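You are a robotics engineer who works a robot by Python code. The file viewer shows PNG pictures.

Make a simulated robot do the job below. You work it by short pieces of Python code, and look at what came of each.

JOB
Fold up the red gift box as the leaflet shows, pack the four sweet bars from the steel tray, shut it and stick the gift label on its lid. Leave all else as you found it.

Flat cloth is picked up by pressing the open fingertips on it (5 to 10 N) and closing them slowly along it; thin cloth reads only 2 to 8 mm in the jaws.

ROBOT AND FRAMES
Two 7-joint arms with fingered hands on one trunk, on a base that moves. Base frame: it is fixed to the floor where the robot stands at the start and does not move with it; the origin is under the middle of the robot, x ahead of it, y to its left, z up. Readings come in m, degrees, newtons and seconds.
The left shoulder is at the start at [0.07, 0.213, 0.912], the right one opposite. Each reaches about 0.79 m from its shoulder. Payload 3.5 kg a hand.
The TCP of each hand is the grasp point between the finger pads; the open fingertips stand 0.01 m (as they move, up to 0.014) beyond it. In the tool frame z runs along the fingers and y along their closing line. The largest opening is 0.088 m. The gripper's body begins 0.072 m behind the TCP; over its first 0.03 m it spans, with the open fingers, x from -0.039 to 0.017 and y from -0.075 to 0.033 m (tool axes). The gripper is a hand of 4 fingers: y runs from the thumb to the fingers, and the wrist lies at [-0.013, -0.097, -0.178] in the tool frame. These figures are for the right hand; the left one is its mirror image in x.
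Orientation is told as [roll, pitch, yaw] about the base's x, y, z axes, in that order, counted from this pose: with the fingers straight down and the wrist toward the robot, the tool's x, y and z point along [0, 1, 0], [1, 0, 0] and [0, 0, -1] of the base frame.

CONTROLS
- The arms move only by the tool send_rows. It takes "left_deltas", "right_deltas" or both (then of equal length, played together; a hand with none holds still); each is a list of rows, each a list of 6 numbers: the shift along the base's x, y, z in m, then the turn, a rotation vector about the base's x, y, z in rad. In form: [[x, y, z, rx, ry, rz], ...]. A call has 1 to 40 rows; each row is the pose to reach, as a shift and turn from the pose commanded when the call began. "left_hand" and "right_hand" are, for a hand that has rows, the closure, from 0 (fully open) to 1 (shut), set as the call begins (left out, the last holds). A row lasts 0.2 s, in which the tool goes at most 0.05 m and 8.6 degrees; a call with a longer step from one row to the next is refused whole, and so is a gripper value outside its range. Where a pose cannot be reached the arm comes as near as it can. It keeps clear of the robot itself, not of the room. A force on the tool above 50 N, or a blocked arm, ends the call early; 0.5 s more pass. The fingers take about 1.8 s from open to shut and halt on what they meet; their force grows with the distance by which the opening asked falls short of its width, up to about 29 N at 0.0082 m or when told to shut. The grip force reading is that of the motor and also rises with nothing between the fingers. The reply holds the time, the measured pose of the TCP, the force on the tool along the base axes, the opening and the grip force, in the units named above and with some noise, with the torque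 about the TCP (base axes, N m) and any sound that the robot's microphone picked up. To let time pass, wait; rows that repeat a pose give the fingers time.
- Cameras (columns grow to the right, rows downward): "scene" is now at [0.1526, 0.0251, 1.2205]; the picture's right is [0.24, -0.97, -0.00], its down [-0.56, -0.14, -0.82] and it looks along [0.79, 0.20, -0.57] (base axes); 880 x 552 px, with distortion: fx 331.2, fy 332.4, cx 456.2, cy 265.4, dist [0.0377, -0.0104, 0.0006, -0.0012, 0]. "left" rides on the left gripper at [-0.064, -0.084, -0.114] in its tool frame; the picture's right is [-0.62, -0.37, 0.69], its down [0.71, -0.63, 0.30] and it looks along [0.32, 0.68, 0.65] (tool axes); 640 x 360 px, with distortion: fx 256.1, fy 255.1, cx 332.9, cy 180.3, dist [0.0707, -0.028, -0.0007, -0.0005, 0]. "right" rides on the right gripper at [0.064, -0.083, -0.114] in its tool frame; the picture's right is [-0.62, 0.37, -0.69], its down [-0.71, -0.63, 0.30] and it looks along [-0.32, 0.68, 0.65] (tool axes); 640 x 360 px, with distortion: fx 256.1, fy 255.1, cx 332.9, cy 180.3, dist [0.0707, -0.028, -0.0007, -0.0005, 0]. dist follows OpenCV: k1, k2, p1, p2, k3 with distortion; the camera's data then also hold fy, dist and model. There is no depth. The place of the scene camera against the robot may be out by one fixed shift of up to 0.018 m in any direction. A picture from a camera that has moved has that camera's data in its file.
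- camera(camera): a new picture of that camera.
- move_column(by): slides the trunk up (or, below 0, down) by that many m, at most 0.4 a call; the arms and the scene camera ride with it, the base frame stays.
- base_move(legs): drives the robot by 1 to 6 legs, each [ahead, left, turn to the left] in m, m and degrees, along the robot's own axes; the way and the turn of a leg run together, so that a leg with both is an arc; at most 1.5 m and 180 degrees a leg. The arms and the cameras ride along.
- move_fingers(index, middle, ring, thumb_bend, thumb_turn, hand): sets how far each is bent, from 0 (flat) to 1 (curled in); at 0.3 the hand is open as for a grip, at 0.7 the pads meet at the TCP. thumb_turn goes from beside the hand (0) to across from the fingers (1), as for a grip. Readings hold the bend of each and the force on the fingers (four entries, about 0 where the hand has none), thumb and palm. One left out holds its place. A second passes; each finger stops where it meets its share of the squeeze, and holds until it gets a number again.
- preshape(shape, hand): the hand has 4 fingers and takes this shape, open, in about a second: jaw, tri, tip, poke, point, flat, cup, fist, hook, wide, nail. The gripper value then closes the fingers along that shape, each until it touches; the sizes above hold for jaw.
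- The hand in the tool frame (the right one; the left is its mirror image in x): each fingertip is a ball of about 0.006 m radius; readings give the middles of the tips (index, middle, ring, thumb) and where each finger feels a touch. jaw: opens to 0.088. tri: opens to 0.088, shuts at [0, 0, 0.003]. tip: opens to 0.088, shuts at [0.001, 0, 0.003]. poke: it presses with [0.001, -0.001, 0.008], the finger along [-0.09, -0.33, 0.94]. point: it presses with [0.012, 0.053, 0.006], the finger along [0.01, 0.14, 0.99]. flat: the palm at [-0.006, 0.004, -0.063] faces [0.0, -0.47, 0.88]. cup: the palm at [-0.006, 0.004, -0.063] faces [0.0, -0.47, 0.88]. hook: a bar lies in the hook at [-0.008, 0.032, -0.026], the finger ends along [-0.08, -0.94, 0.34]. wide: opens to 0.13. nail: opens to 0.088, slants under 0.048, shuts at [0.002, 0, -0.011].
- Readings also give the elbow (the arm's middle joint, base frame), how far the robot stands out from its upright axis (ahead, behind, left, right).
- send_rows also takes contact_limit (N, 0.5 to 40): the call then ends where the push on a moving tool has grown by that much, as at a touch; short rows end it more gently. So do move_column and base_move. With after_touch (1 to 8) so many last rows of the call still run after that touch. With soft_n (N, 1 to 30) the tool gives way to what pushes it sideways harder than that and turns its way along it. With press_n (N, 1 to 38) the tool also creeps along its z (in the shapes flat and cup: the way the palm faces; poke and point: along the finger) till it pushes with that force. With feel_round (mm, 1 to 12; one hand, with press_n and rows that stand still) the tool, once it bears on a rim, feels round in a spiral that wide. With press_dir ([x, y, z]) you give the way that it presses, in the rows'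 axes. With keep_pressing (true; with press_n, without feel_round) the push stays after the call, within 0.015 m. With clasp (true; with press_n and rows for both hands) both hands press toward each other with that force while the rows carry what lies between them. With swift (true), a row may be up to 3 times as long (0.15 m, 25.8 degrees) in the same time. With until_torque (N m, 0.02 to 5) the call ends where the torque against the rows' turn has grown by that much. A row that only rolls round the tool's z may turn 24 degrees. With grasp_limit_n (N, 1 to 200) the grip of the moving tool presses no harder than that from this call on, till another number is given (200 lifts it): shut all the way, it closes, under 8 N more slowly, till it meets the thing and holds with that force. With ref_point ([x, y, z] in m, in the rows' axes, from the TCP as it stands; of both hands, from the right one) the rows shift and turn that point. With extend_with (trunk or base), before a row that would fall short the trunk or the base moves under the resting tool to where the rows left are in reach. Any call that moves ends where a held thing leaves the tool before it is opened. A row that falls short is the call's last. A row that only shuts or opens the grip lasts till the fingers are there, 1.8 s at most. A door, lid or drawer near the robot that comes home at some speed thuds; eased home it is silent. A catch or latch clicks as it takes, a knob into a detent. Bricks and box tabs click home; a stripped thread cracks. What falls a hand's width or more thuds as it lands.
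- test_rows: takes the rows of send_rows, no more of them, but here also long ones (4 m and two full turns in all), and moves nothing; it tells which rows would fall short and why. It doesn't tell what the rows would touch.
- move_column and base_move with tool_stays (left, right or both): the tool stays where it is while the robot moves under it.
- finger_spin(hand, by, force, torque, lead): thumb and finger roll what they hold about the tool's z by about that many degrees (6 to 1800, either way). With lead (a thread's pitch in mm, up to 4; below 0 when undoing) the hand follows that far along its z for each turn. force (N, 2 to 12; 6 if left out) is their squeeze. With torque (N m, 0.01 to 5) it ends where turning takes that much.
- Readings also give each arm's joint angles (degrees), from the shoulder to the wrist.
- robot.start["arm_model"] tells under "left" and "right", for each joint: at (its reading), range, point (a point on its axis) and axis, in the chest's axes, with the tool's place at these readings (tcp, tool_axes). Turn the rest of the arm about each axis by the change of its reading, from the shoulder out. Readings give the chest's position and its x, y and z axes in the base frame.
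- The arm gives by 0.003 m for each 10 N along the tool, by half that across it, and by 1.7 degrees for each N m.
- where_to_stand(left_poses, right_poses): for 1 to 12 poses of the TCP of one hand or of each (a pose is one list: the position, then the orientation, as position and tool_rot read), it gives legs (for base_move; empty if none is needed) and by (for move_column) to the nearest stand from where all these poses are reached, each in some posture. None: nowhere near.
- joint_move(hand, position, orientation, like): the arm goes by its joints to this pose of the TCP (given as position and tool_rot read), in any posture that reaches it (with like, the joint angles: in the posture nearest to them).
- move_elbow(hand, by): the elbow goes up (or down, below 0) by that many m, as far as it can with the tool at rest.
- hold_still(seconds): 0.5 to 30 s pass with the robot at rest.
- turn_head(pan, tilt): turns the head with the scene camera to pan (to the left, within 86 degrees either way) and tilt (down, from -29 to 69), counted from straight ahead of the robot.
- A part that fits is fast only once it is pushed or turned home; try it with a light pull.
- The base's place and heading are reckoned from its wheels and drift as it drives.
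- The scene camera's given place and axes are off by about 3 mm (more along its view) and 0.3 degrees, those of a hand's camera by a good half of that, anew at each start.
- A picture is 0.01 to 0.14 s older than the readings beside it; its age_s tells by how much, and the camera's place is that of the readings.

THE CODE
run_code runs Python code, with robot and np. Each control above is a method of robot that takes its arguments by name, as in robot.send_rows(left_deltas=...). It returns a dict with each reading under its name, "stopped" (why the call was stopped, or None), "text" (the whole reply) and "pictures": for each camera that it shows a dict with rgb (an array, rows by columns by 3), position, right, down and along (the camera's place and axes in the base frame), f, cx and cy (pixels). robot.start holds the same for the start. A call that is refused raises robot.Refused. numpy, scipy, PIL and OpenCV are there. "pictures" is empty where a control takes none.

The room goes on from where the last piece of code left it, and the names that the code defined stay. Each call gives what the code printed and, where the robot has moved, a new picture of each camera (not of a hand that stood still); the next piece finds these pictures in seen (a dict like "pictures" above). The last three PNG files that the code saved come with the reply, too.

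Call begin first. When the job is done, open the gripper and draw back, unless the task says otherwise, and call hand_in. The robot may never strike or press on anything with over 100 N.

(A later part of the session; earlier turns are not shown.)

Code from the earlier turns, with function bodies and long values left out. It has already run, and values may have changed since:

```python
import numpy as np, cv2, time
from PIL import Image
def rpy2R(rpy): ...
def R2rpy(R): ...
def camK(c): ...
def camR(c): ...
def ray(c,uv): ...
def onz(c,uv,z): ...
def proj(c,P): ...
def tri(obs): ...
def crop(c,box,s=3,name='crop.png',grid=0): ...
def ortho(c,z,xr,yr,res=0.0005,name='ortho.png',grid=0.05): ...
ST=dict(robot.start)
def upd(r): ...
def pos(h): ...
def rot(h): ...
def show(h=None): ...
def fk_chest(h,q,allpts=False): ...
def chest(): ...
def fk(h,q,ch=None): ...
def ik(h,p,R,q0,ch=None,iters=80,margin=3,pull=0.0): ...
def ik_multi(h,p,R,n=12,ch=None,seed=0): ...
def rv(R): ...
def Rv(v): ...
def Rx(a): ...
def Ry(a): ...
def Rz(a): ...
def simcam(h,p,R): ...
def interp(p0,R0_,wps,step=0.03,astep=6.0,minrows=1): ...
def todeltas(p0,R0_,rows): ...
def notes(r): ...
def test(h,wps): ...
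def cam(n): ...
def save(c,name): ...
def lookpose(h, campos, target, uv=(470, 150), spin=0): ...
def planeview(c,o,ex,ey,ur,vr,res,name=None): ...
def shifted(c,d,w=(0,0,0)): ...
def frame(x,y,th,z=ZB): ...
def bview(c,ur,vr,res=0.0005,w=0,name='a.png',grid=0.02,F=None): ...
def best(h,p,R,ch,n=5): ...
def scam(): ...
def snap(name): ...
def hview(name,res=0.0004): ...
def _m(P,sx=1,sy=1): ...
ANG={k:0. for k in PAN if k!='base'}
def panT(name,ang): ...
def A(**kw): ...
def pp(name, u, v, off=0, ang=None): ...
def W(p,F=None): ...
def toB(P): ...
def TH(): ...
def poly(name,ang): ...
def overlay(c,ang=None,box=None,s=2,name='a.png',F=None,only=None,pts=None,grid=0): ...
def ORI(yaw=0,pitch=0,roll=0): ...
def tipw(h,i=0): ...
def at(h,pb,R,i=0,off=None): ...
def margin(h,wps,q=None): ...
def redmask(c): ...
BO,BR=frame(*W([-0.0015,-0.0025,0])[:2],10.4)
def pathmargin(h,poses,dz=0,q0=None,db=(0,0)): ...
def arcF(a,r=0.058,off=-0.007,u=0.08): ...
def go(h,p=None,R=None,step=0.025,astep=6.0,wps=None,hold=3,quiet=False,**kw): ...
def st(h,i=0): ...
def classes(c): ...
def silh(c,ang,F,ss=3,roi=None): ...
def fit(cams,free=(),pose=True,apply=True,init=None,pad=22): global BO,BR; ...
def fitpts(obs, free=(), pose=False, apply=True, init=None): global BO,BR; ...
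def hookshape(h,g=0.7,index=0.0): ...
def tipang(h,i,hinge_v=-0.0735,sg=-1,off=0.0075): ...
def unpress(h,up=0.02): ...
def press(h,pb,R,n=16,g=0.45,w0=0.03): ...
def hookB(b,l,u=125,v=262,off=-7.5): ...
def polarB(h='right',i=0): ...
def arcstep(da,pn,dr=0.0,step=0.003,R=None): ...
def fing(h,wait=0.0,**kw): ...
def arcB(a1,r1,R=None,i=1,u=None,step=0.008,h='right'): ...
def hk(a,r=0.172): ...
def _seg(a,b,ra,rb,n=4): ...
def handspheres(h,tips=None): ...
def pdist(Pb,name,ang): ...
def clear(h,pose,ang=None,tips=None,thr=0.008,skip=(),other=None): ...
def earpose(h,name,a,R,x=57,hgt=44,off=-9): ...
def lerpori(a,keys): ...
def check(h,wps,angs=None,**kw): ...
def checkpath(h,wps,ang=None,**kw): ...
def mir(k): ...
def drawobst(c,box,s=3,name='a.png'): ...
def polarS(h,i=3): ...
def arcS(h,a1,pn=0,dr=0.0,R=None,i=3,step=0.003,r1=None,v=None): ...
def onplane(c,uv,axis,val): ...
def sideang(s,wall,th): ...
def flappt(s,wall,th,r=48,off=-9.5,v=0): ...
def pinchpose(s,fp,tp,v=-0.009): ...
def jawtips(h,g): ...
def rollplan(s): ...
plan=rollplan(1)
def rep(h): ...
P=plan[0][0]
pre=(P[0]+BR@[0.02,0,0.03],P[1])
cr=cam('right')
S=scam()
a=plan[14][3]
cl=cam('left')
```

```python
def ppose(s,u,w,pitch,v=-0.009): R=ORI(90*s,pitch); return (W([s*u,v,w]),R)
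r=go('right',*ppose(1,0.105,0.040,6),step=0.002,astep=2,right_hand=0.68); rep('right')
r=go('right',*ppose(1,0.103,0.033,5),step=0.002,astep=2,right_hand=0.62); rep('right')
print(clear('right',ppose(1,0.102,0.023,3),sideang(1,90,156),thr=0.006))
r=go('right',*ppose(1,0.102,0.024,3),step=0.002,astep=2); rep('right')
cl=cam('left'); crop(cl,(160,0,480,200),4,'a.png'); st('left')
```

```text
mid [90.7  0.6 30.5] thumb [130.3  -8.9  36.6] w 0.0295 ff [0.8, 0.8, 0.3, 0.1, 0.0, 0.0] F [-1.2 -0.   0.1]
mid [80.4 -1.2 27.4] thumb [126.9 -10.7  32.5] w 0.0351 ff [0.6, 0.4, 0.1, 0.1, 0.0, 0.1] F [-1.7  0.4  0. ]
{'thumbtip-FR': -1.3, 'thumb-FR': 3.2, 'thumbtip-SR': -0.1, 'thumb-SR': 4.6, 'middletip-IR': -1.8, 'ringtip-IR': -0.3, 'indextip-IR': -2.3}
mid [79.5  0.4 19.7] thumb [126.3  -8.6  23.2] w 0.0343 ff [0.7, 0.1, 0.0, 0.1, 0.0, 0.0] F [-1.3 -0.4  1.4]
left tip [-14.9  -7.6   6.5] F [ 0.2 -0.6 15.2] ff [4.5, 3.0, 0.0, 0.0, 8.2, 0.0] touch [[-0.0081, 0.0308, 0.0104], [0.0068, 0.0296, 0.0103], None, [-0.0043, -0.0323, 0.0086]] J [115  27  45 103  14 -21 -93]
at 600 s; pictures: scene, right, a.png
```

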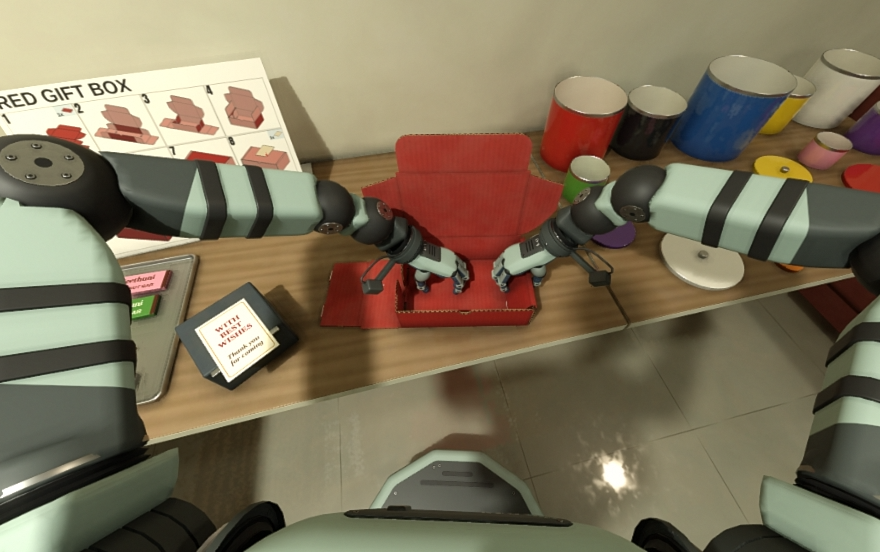

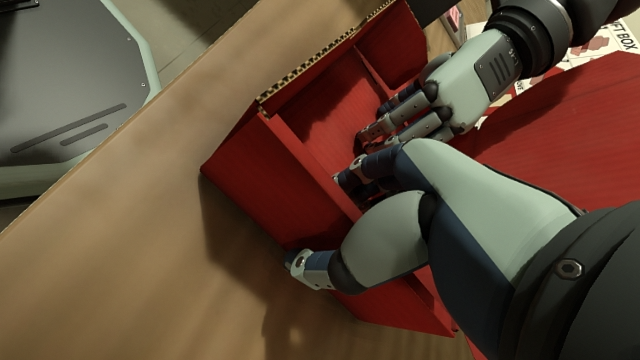

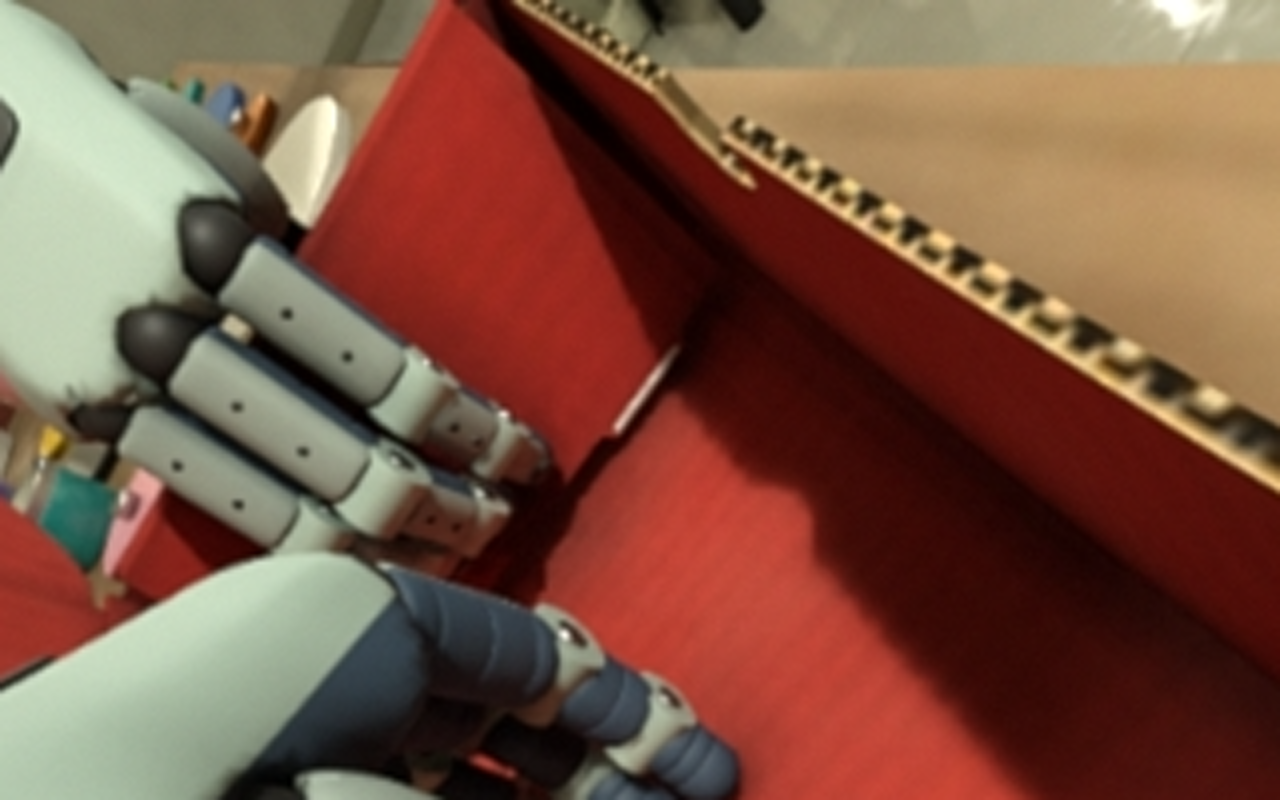

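```python
for g,u,w in ((0.70,0.1055,0.024),(0.76,0.1075,0.0245),(0.82,0.109,0.0255)):
    r=go('right',*ppose(1,u,w,3),step=0.002,astep=2,right_hand=g); rep('right')
cl=cam('left'); crop(cl,(160,0,480,200),4,'a.png'); st('left')
```

```text
mid [87.   1.7 17.8] thumb [123.3  -7.5  21.4] w 0.0249 ff [2.3, 1.2, 0.5, 0.0, 2.5, 0.0] F [-1.2  0.1  1. ]
mid [88.4  0.9 19.7] thumb [123.   -8.6  22.8] w 0.0226 ff [2.8, 1.6, 0.9, 0.0, 2.5, 0.1] F [-3.4  2.3 -1.2]
right ['heard: click, click, click, click']
mid [98.6 -0.8 24.5] thumb [121.3  -9.8  26.5] w 0.0145 ff [0.1, 0.0, 0.0, 0.1, 1.1, 0.0] F [ 0.2 -1.2 -0.7]
left tip [-16.   -7.8   6.4] F [ 1.7 -0.7 12.5] ff [3.8, 2.6, 0.0, 0.0, 7.0, 0.0] touch [[-0.0088, 0.0302, 0.01], [0.0067, 0.0291, 0.01], None, [-0.003, -0.0319, 0.0091]] J [115  27  45 103  14 -21 -93]
at 604 s; pictures: scene, right, a.png
```

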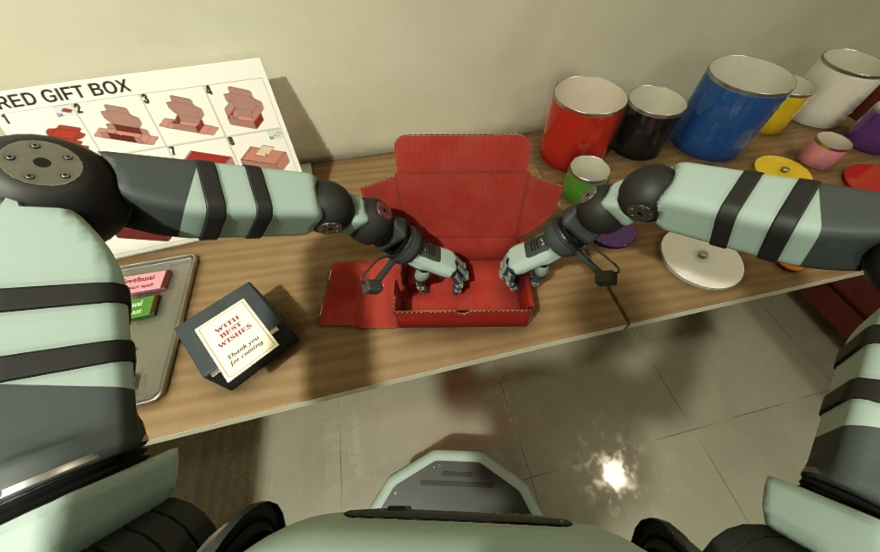

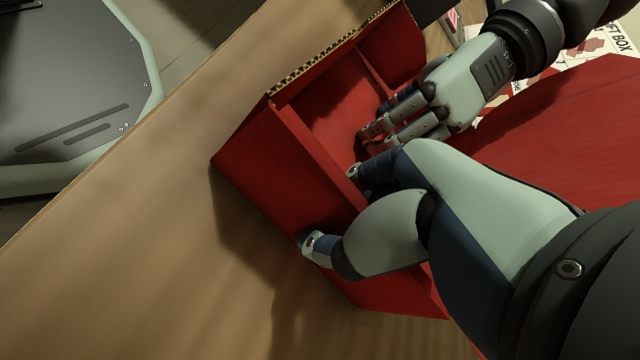

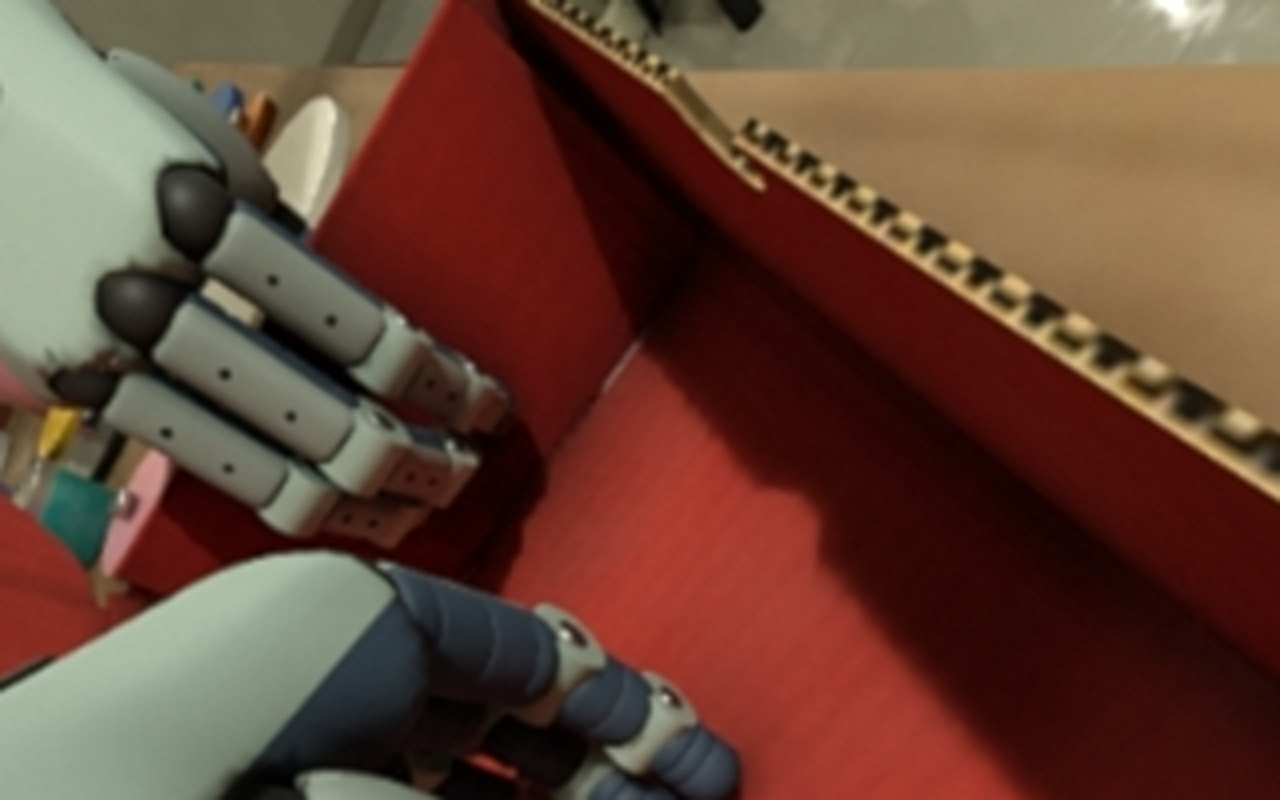

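```python
r=go('right',*ppose(1,0.111,0.027,3),right_hand=0.6)
r=go('right',*ppose(1,0.111,0.11,3),step=0.01)
ANG.update(SR=90,RR=90,IR=90,FR=90,BR=90,F=87)
cl=cam('left'); crop(cl,(160,0,480,200),4,'a.png')
r=go('right',W([0.25,-0.03,0.16]),ORI(70,0))
r=go('left',hold=4,press_n=7); st('left')
r=go('left',pos('left')+BR@[0.10,0.026,0],step=0.004,press_n=7,hold=2); st('left')
unpress('left',0.095)
BO=BO+BR@[0.10,0.026,0]
S=scam(); fit([S],['B']); overlay(S,box=(330,110,650,350),s=3,name='b.png');
```

```text
left tip [-14.3  -8.5   5.1] F [0.6 1.5 7.6] ff [2.1, 2.5, 0.0, 0.0, 2.9, 0.0] touch [[-0.008, 0.0307, 0.0096], [0.0063, 0.0299, 0.0098], None, [-0.0031, -0.0317, 0.0103]] J [115  27  44 103  14 -21 -93]
left tip [83.3 18.3  5.7] F [-2.3  0.8  7.1] ff [4.2, 2.2, 0.1, 0.1, 1.3, 0.0] touch [[-0.0082, 0.0297, 0.0101], [0.0089, 0.0276, 0.0094], None, [-0.0028, -0.0341, 0.0095]] J [110  10  50  87  14 -23 -84]
fit: shift(box mm) [-68.1 -20.5] turn 1.63 {'B': np.float64(87.9)} cost 1555.6
at 621 s; pictures: scene, right, left, a.png, b.png
```

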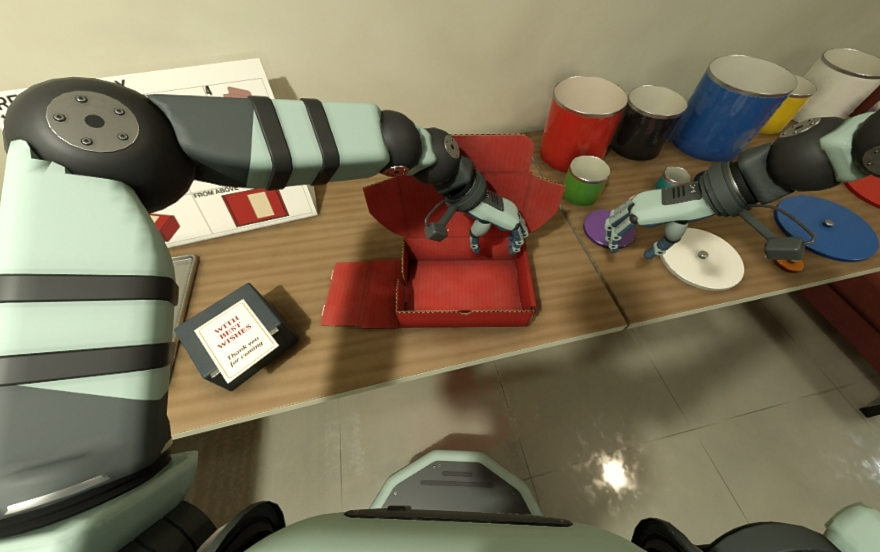

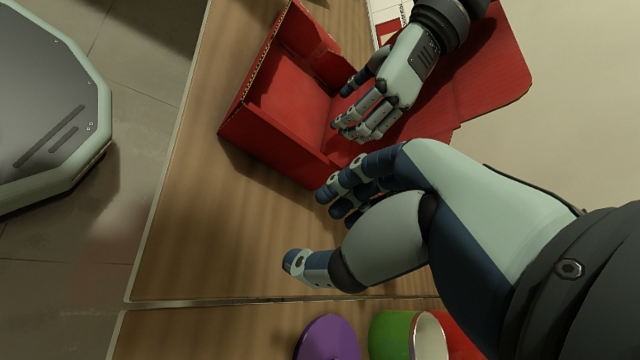

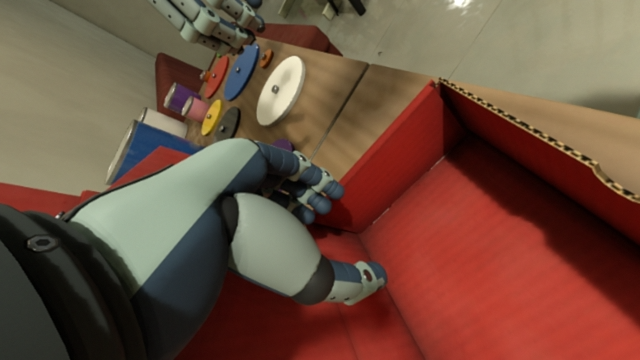

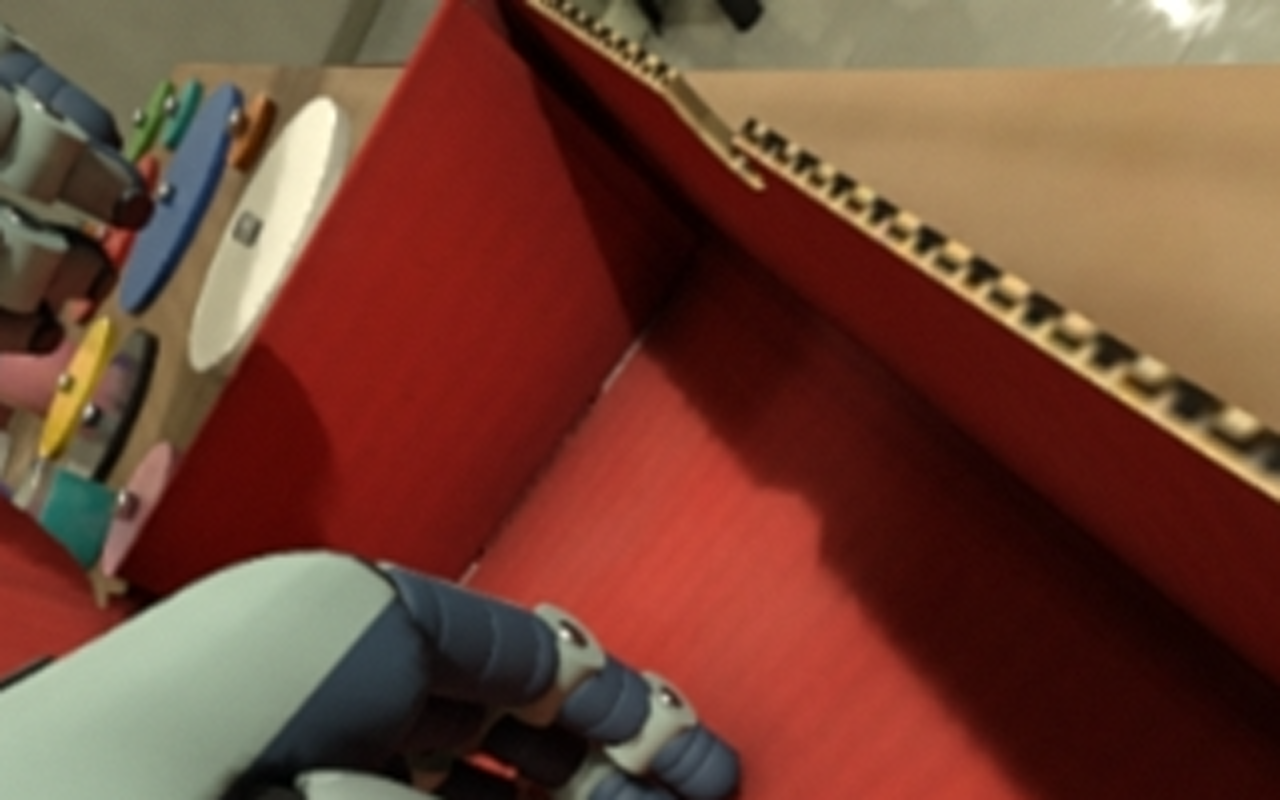

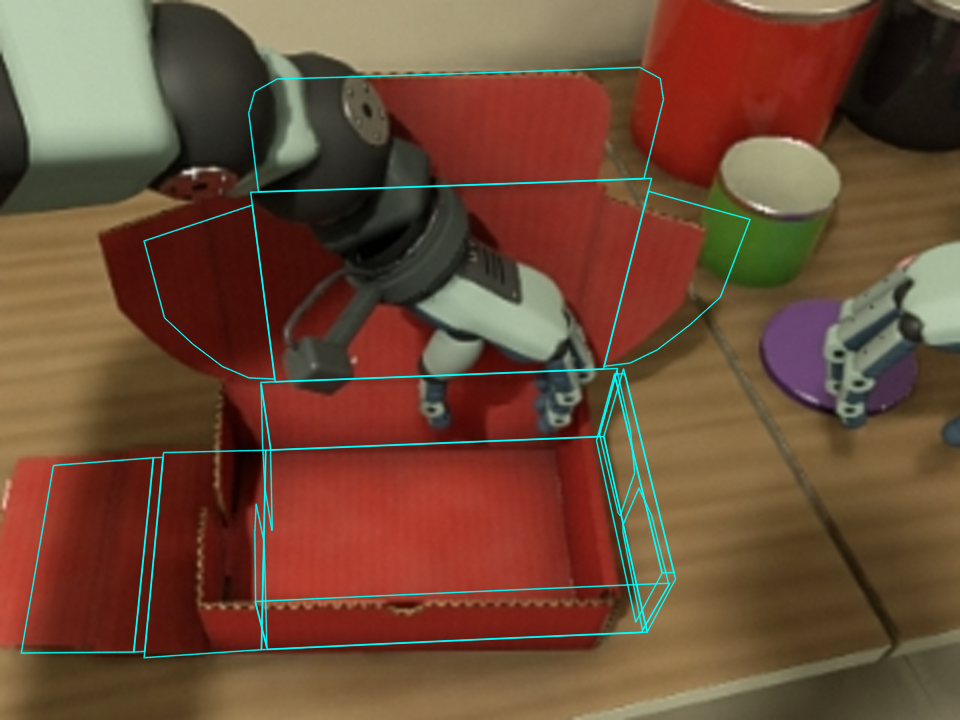

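```python
BO=BO-BR@[0.032,0.006,0]
r=go('left',W([-0.16,-0.01,0.12]),ORI(-80,0))
S=scam(); fit([S],['B'])
go('right',right_hand=0.6)
wps=[ppose(1,0.113,0.11,0),ppose(1,0.113,0.042,0)]
print(checkpath('right',wps))
r=go('right',wps=wps[:1]); r=go('right',wps=wps[1:],step=0.01)
r=go('right',right_hand=1.0,grasp_limit_n=10); rep('right')
r=go('right',pos('right')+BR@[0.10,0.026,0.001],step=0.006); rep('right')
r=go('right',right_hand=0.6,grasp_limit_n=200)
r=go('right',pos('right')+[0,0,0.07],step=0.01)
BO=BO+BR@[0.10,0.026,0]
S=scam(); fit([S],['B']); overlay(S,box=(330,110,670,350),s=3,name='b.png');
```

```text
fit: shift(box mm) [3.8 2. ] turn -2.32 {'B': np.float64(87.3)} cost 190.3
({}, [32, 36, 39, 42, 43, 43])
mid [104.4   0.1  38.9] thumb [122.4  -9.7  40. ] w 0.0048 ff [4.9, 1.3, 2.8, 0.1, 9.1, 0.0] F [-0.6  0.6 -0.3]
mid [205.2  27.4  39.6] thumb [223.2  17.6  40.7] w 0.0049 ff [5.8, 1.4, 2.1, 0.0, 9.1, 0.1] F [-0.9  0.4  0.3]
fit: shift(box mm) [4.9 6.3] turn -4.09 {'B': np.float64(86.6)} cost 232.8
at 640 s; pictures: scene, right, left, b.png
```

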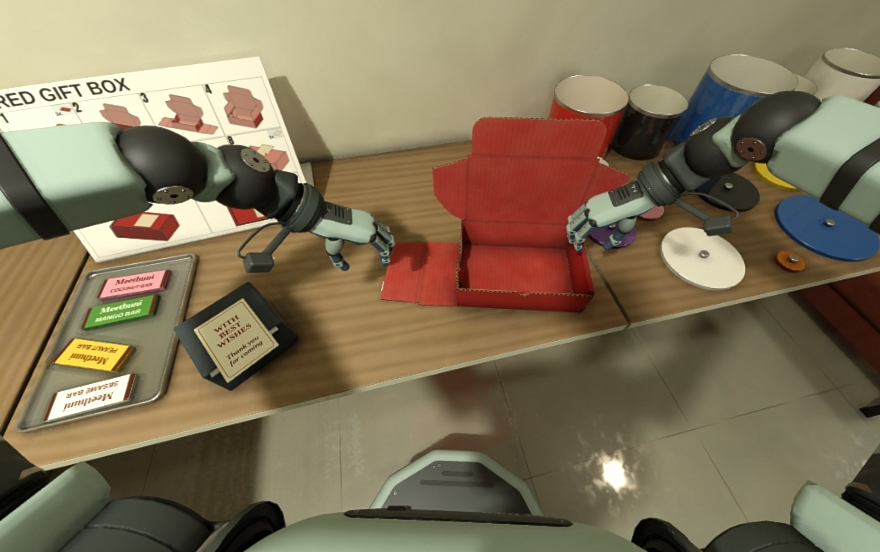

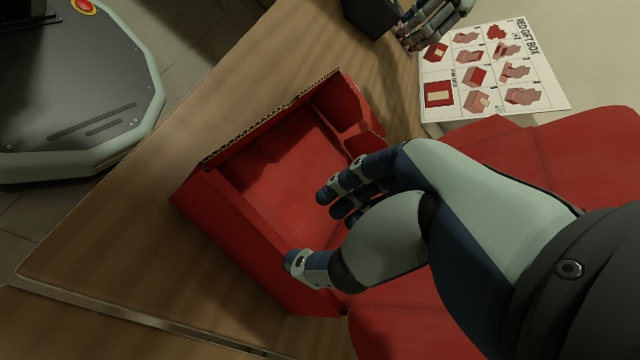

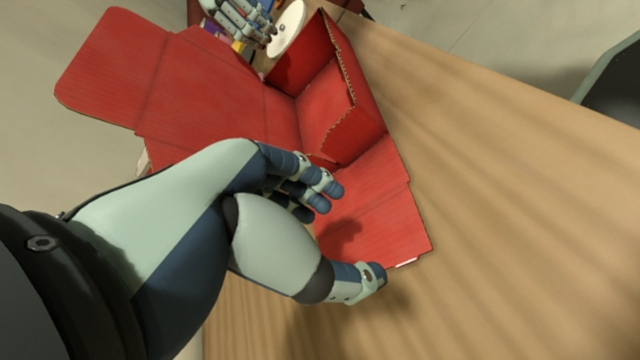

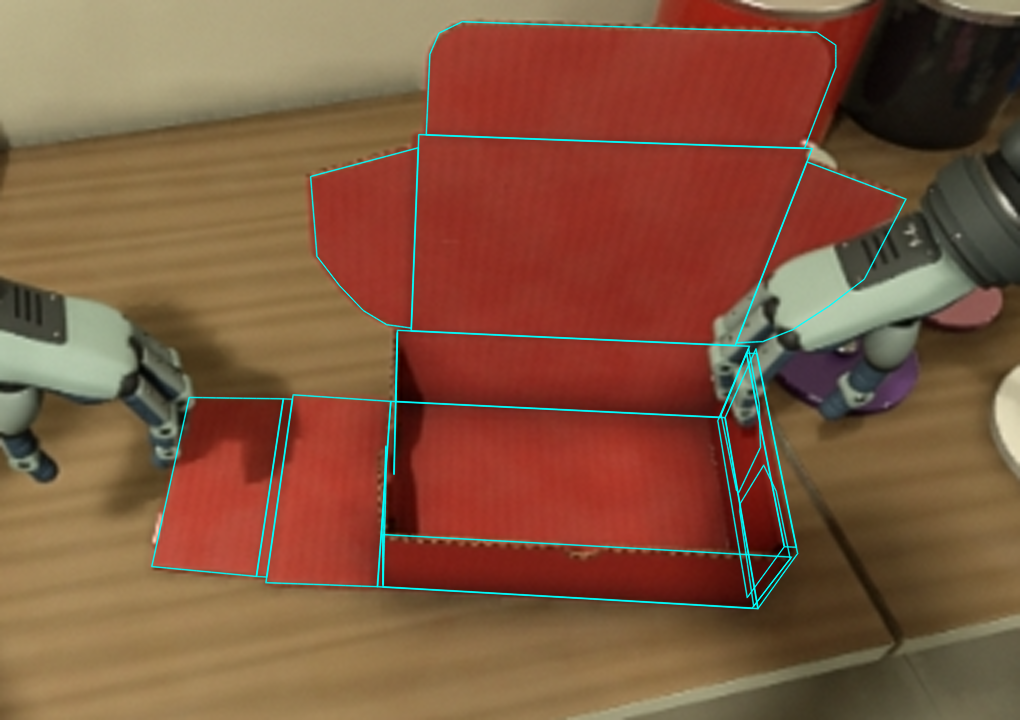

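```python
print(TH())
hookshape('left',0.7,None); fing('left',3.0,index=0.0,middle=0.0,ring=0.0)
LS=ORI(-90,-10)
wps=[at('left',[-0.28,-0.008,0.06],LS,3),at('left',[-0.277,-0.008,0.012],LS,3)]
print(checkpath('left',wps)); r=go('left',wps=wps,step=0.015)
RR_=ORI(90,0); pe=pp('FL',-(113+42),-(73.5+45),-1.5); print(pe)
go('right',right_hand=0.65)
wps=[(W([pe[0],pe[1],0.10]),RR_),(W(pe),RR_)]
print(checkpath('right',wps))
r=go('right',wps=wps[:1]); cr=cam('right'); overlay(cr,name='a.png',pts=[W(pe)]);
```

```text
9.183076774710305
left [[-0.0011, 0.0185, -0.0097], [0.0077, -0.003, -0.0393], [0.0214, -0.0057, -0.0457], [-0.0007, -0.0202, -0.0127]] [0.7, 0.93, 0.95, 0.5, 1.0]
left tips [[-9, 80, -21], [8, 87, -16], [27, 80, -18], [-1, -20, -13]] [0.01, 0.01, 0.03, 0.44, 1.0] [0.0, 0.0, 0.1, 0.0, 0.0, 0.0] []
({'thumbtip-table': 7.6, 'thumb-table': 6.7}, [36, 44, 52, 55, 57])
[-0.116  -0.034   0.0471]
({'ring-other': 6.8}, [40, 42, 44, 45, 46, 47, 47, 47])
at 654 s; pictures: scene, right, left, a.png
```

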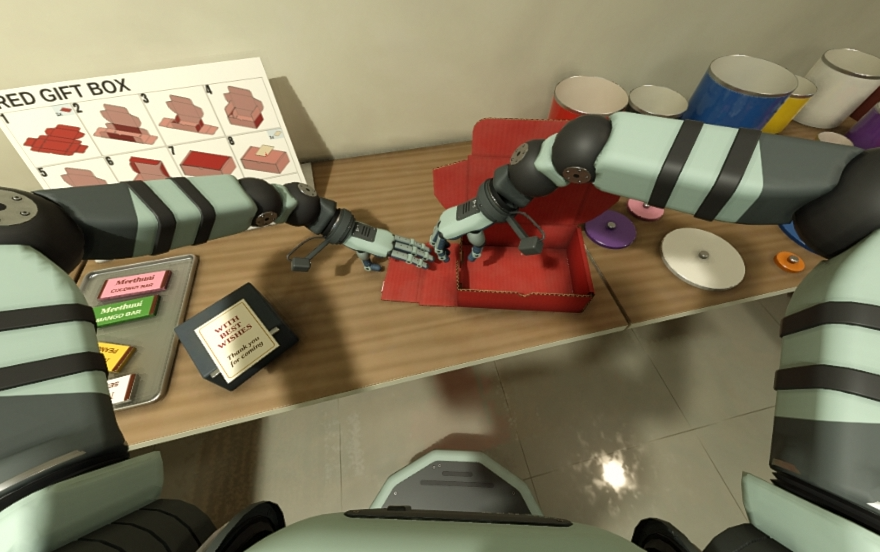

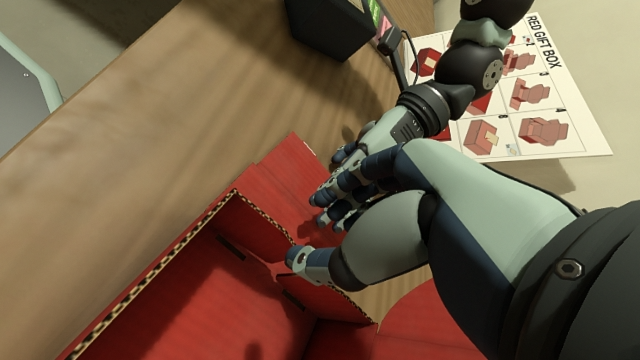

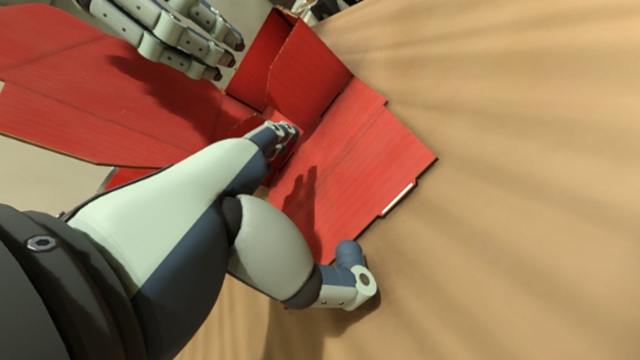

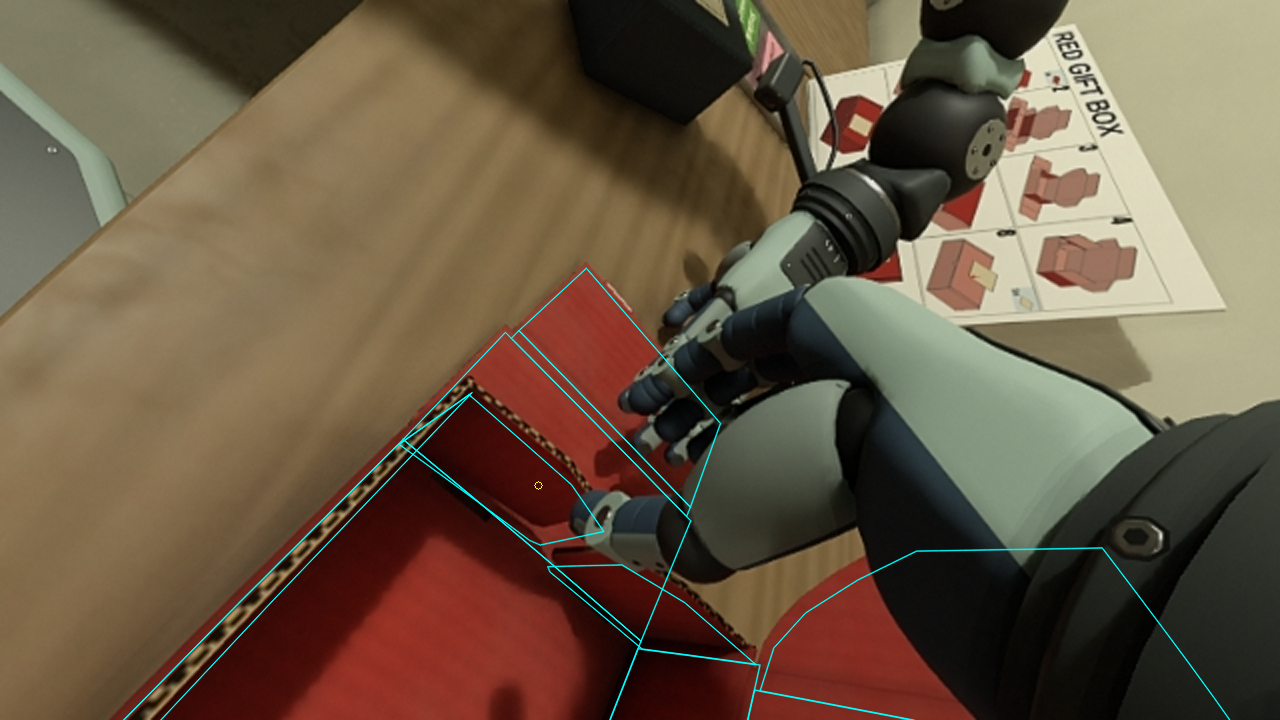

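```python
pe=pe+[-0.002,-0.002,0]
r=go('right',W(pe),RR_,step=0.01)
r=go('right',right_hand=1.0,grasp_limit_n=8); rep('right')
r=go('right',pos('right')+[0,0,0.028],step=0.004); rep('right')
r=go('left',*at('left',[-0.274,-0.012,0.007],LS,3),step=0.004); st('left',3)
cl=cam('left'); bx=(240,60,500,340); o=overlay(cl,box=bx,s=4,name=None,only=[],grid=20)
for hh in (0,0.01,0.02,0.03):
    uv=((proj(cl,W(np.array([[-0.259,v,hh] for v in np.linspace(-0.068,0.068,9)])))-bx[:2]+.5)*4).astype(int)
    for q in uv: cv2.circle(o,tuple(q),2,(0,255,255),-1)
    cv2.putText(o,str(hh),tuple(uv[0]),0,.4,(255,255,0),1)
Image.fromarray(o).save('a.png')
```

```text
mid [-121.6  -27.8   45.4] thumb [-109.   -36.7   44.8] w 0.0 ff [5.2, 0.7, 1.3, 0.0, 7.1, 0.0] F [-0.2 -0.6  0.4]
mid [-121.6  -27.6   72.9] thumb [-109.5  -36.5   73.4] w 0.0 ff [5.1, 0.6, 1.4, 0.0, 7.2, 0.0] F [ 0.   0.  -0.8]
left tip [-274.8  -13.1   10.3] F [ 1.   0.4 -0.3] ff [0.0, 0.1, 0.1, 0.0, 0.0, 0.1] touch None J [ 111   40   40   90    8  -42 -110]
at 663 s; pictures: scene, right, left, a.png
```

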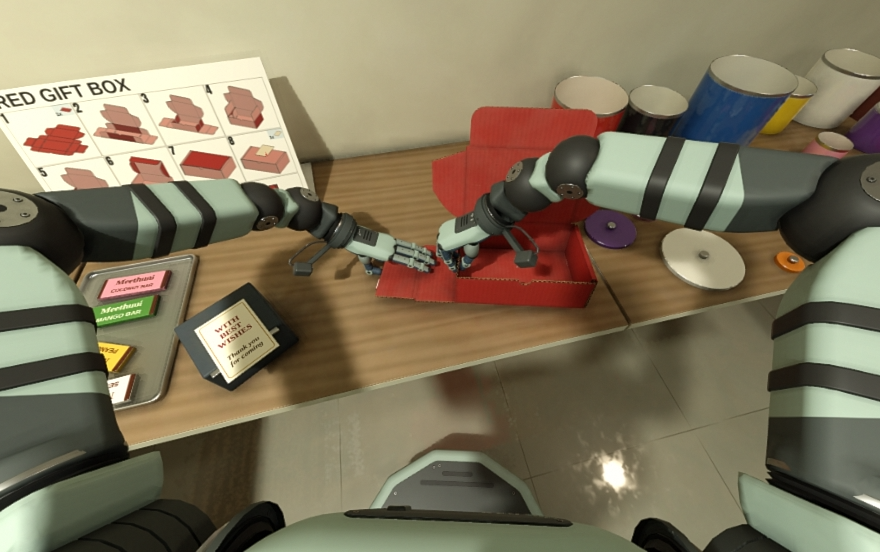

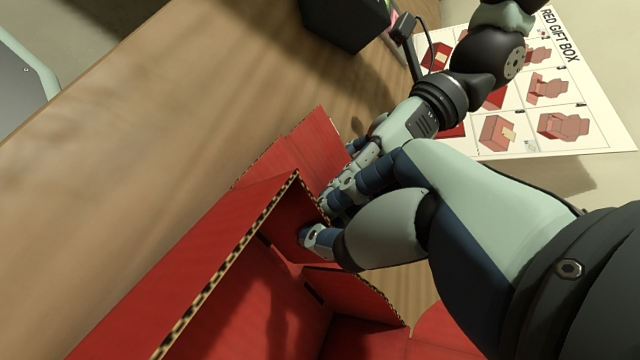

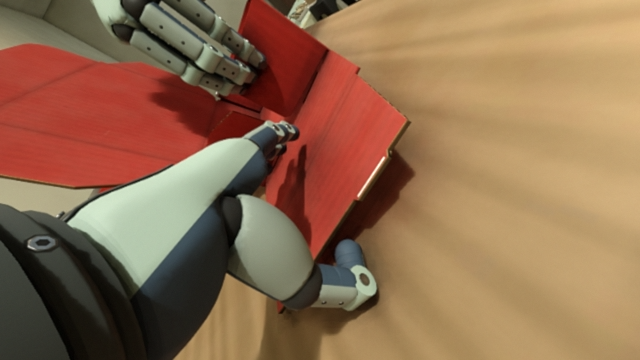

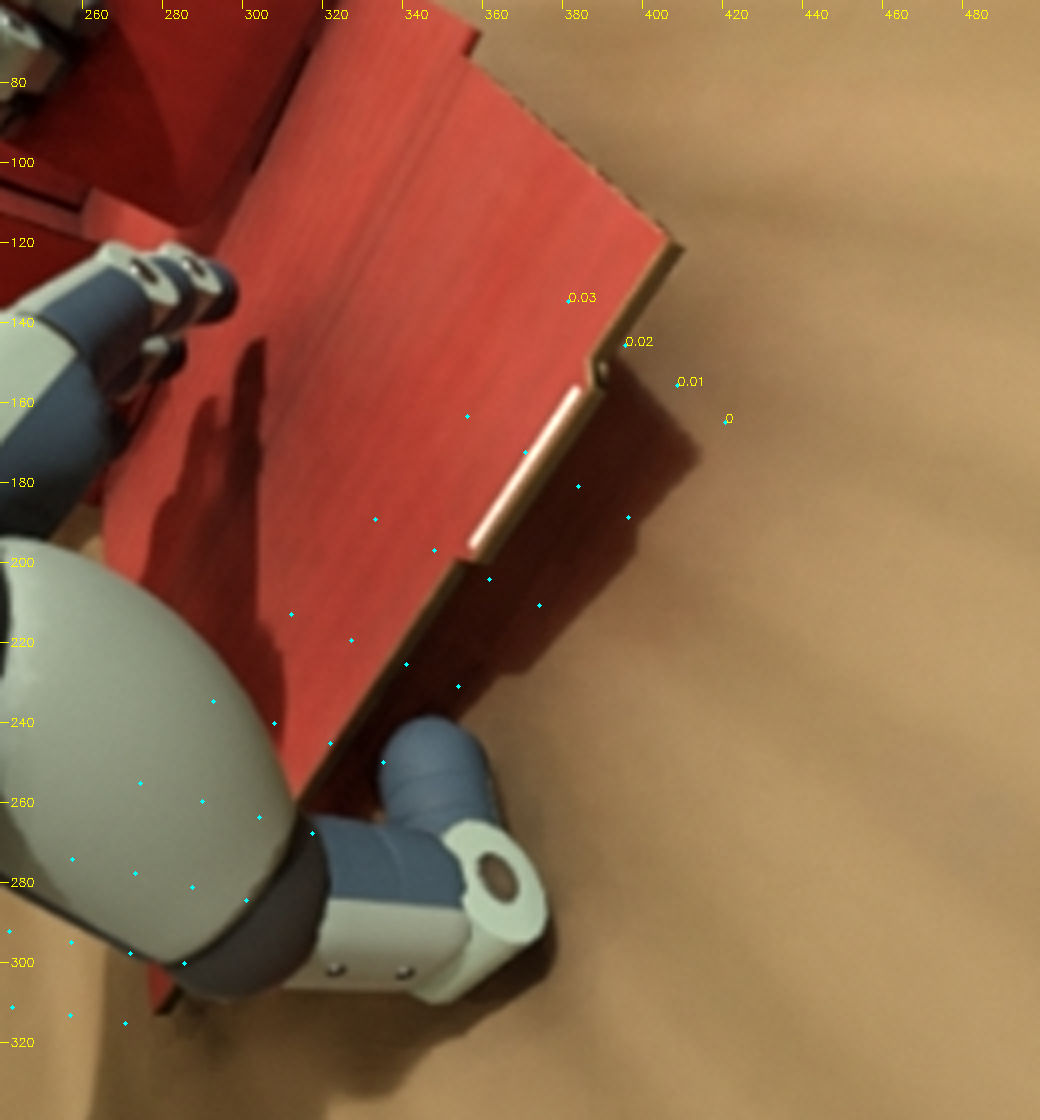

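```python
r=go('right',pos('right')+[0,0,0.006],step=0.003)
r=go('left',*at('left',[-0.272,-0.018,0.006],LS,3),step=0.003); st('left',3)
r=go('left',*at('left',[-0.253,-0.018,0.006],LS,3),step=0.002); st('left',3)
cl=cam('left'); crop(cl,(240,160,440,360),5,'a.png');
```

```text
left tip [-270.   -17.4    5.6] F [0.5 0.2 1. ] ff [0.1, 0.1, 0.1, 0.1, 1.0, 0.0] touch [None, None, None, [0.0019, -0.0222, -0.0054]] J [ 110   40   40   91    7  -41 -110]
left tip [-254.   -18.2    5.1] F [0.4 0.3 0.3] ff [0.0, 0.0, 0.0, 0.0, 0.0, 0.1] touch None J [ 110   38   41   92    7  -39 -109]
at 668 s; pictures: scene, right, left, a.png
```

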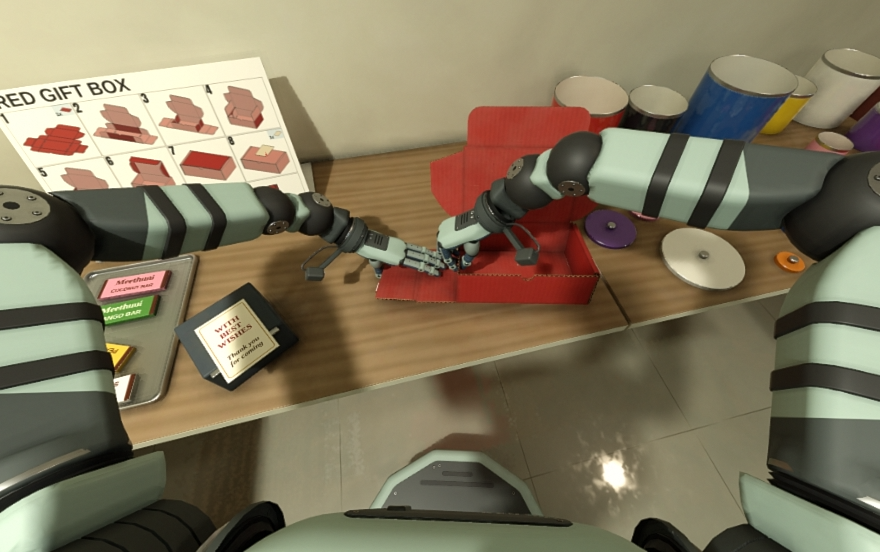

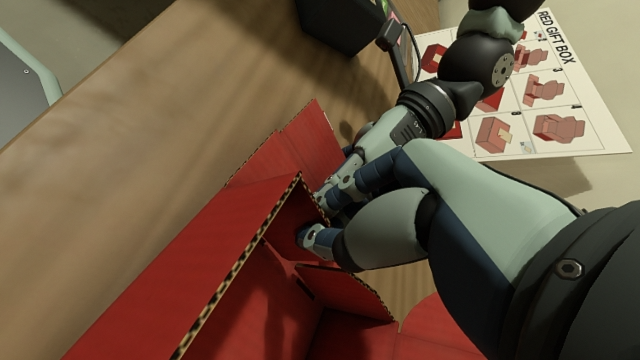

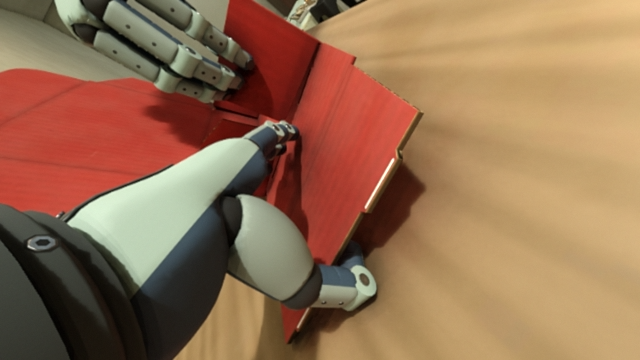

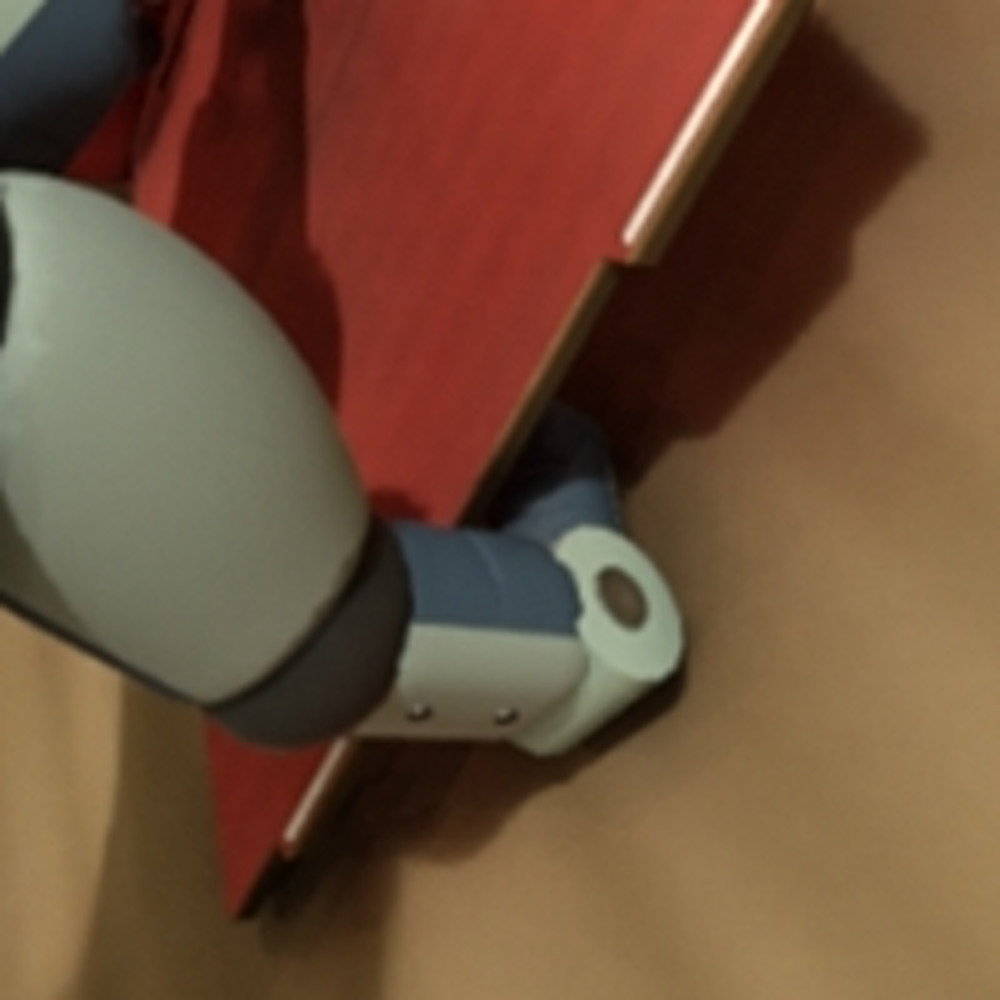

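```python
r=go('left',*at('left',[-0.2505,-0.018,0.0065],LS,3),step=0.002); st('left',3)
r=go('right',W(pe+[0,0,0.003]),RR_,step=0.004); rep('right'); st('left',3)
r=go('right',right_hand=0.86,grasp_limit_n=200)
r=go('right',pos('right')+[0,0,0.05],step=0.008)
r=go('right',wps=[(W([0.045,-0.010,0.10]),RR_)],right_hand=0.45)
cl=cam('left'); crop(cl,(240,160,440,360),5,'a.png'); st('left',3)
S=scam(); fit([S],['B'],init=dict(SL=5)); overlay(S,box=(330,110,670,350),s=3,name='b.png');
```

```text
left tip [-251.2  -18.     6. ] F [-0.9  0.3 -0.2] ff [0.1, 0.0, 0.0, 0.1, 0.9, 0.1] touch [None, None, None, [0.0024, -0.0302, -0.0247]] J [ 110   38   41   92    7  -38 -108]
mid [-122.3  -27.6   49.5] thumb [-109.9  -37.7   48.7] w 0.0 ff [6.6, 0.8, 1.1, 0.0, 8.2, 0.0] F [-0.4 -0.3  0.6]
left tip [-249.7  -17.7    5.8] F [-1.2 -0.3 -0.5] ff [0.0, 0.1, 0.0, 0.0, 0.4, 0.0] touch [None, None, None, [-0.001, -0.0194, -0.0179]] J [ 110   38   41   92    7  -38 -108]
left tip [-248.5  -18.     5.8] F [ 0.4  0.  -0.4] ff [0.1, 0.0, 0.1, 0.0, 0.4, 0.1] touch None J [ 110   38   41   92    7  -38 -108]
fit: shift(box mm) [-0.6 -0.7] turn -0.53 {'B': np.float64(86.5)} cost 259.5
at 678 s; pictures: scene, right, left, a.png, b.png
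```

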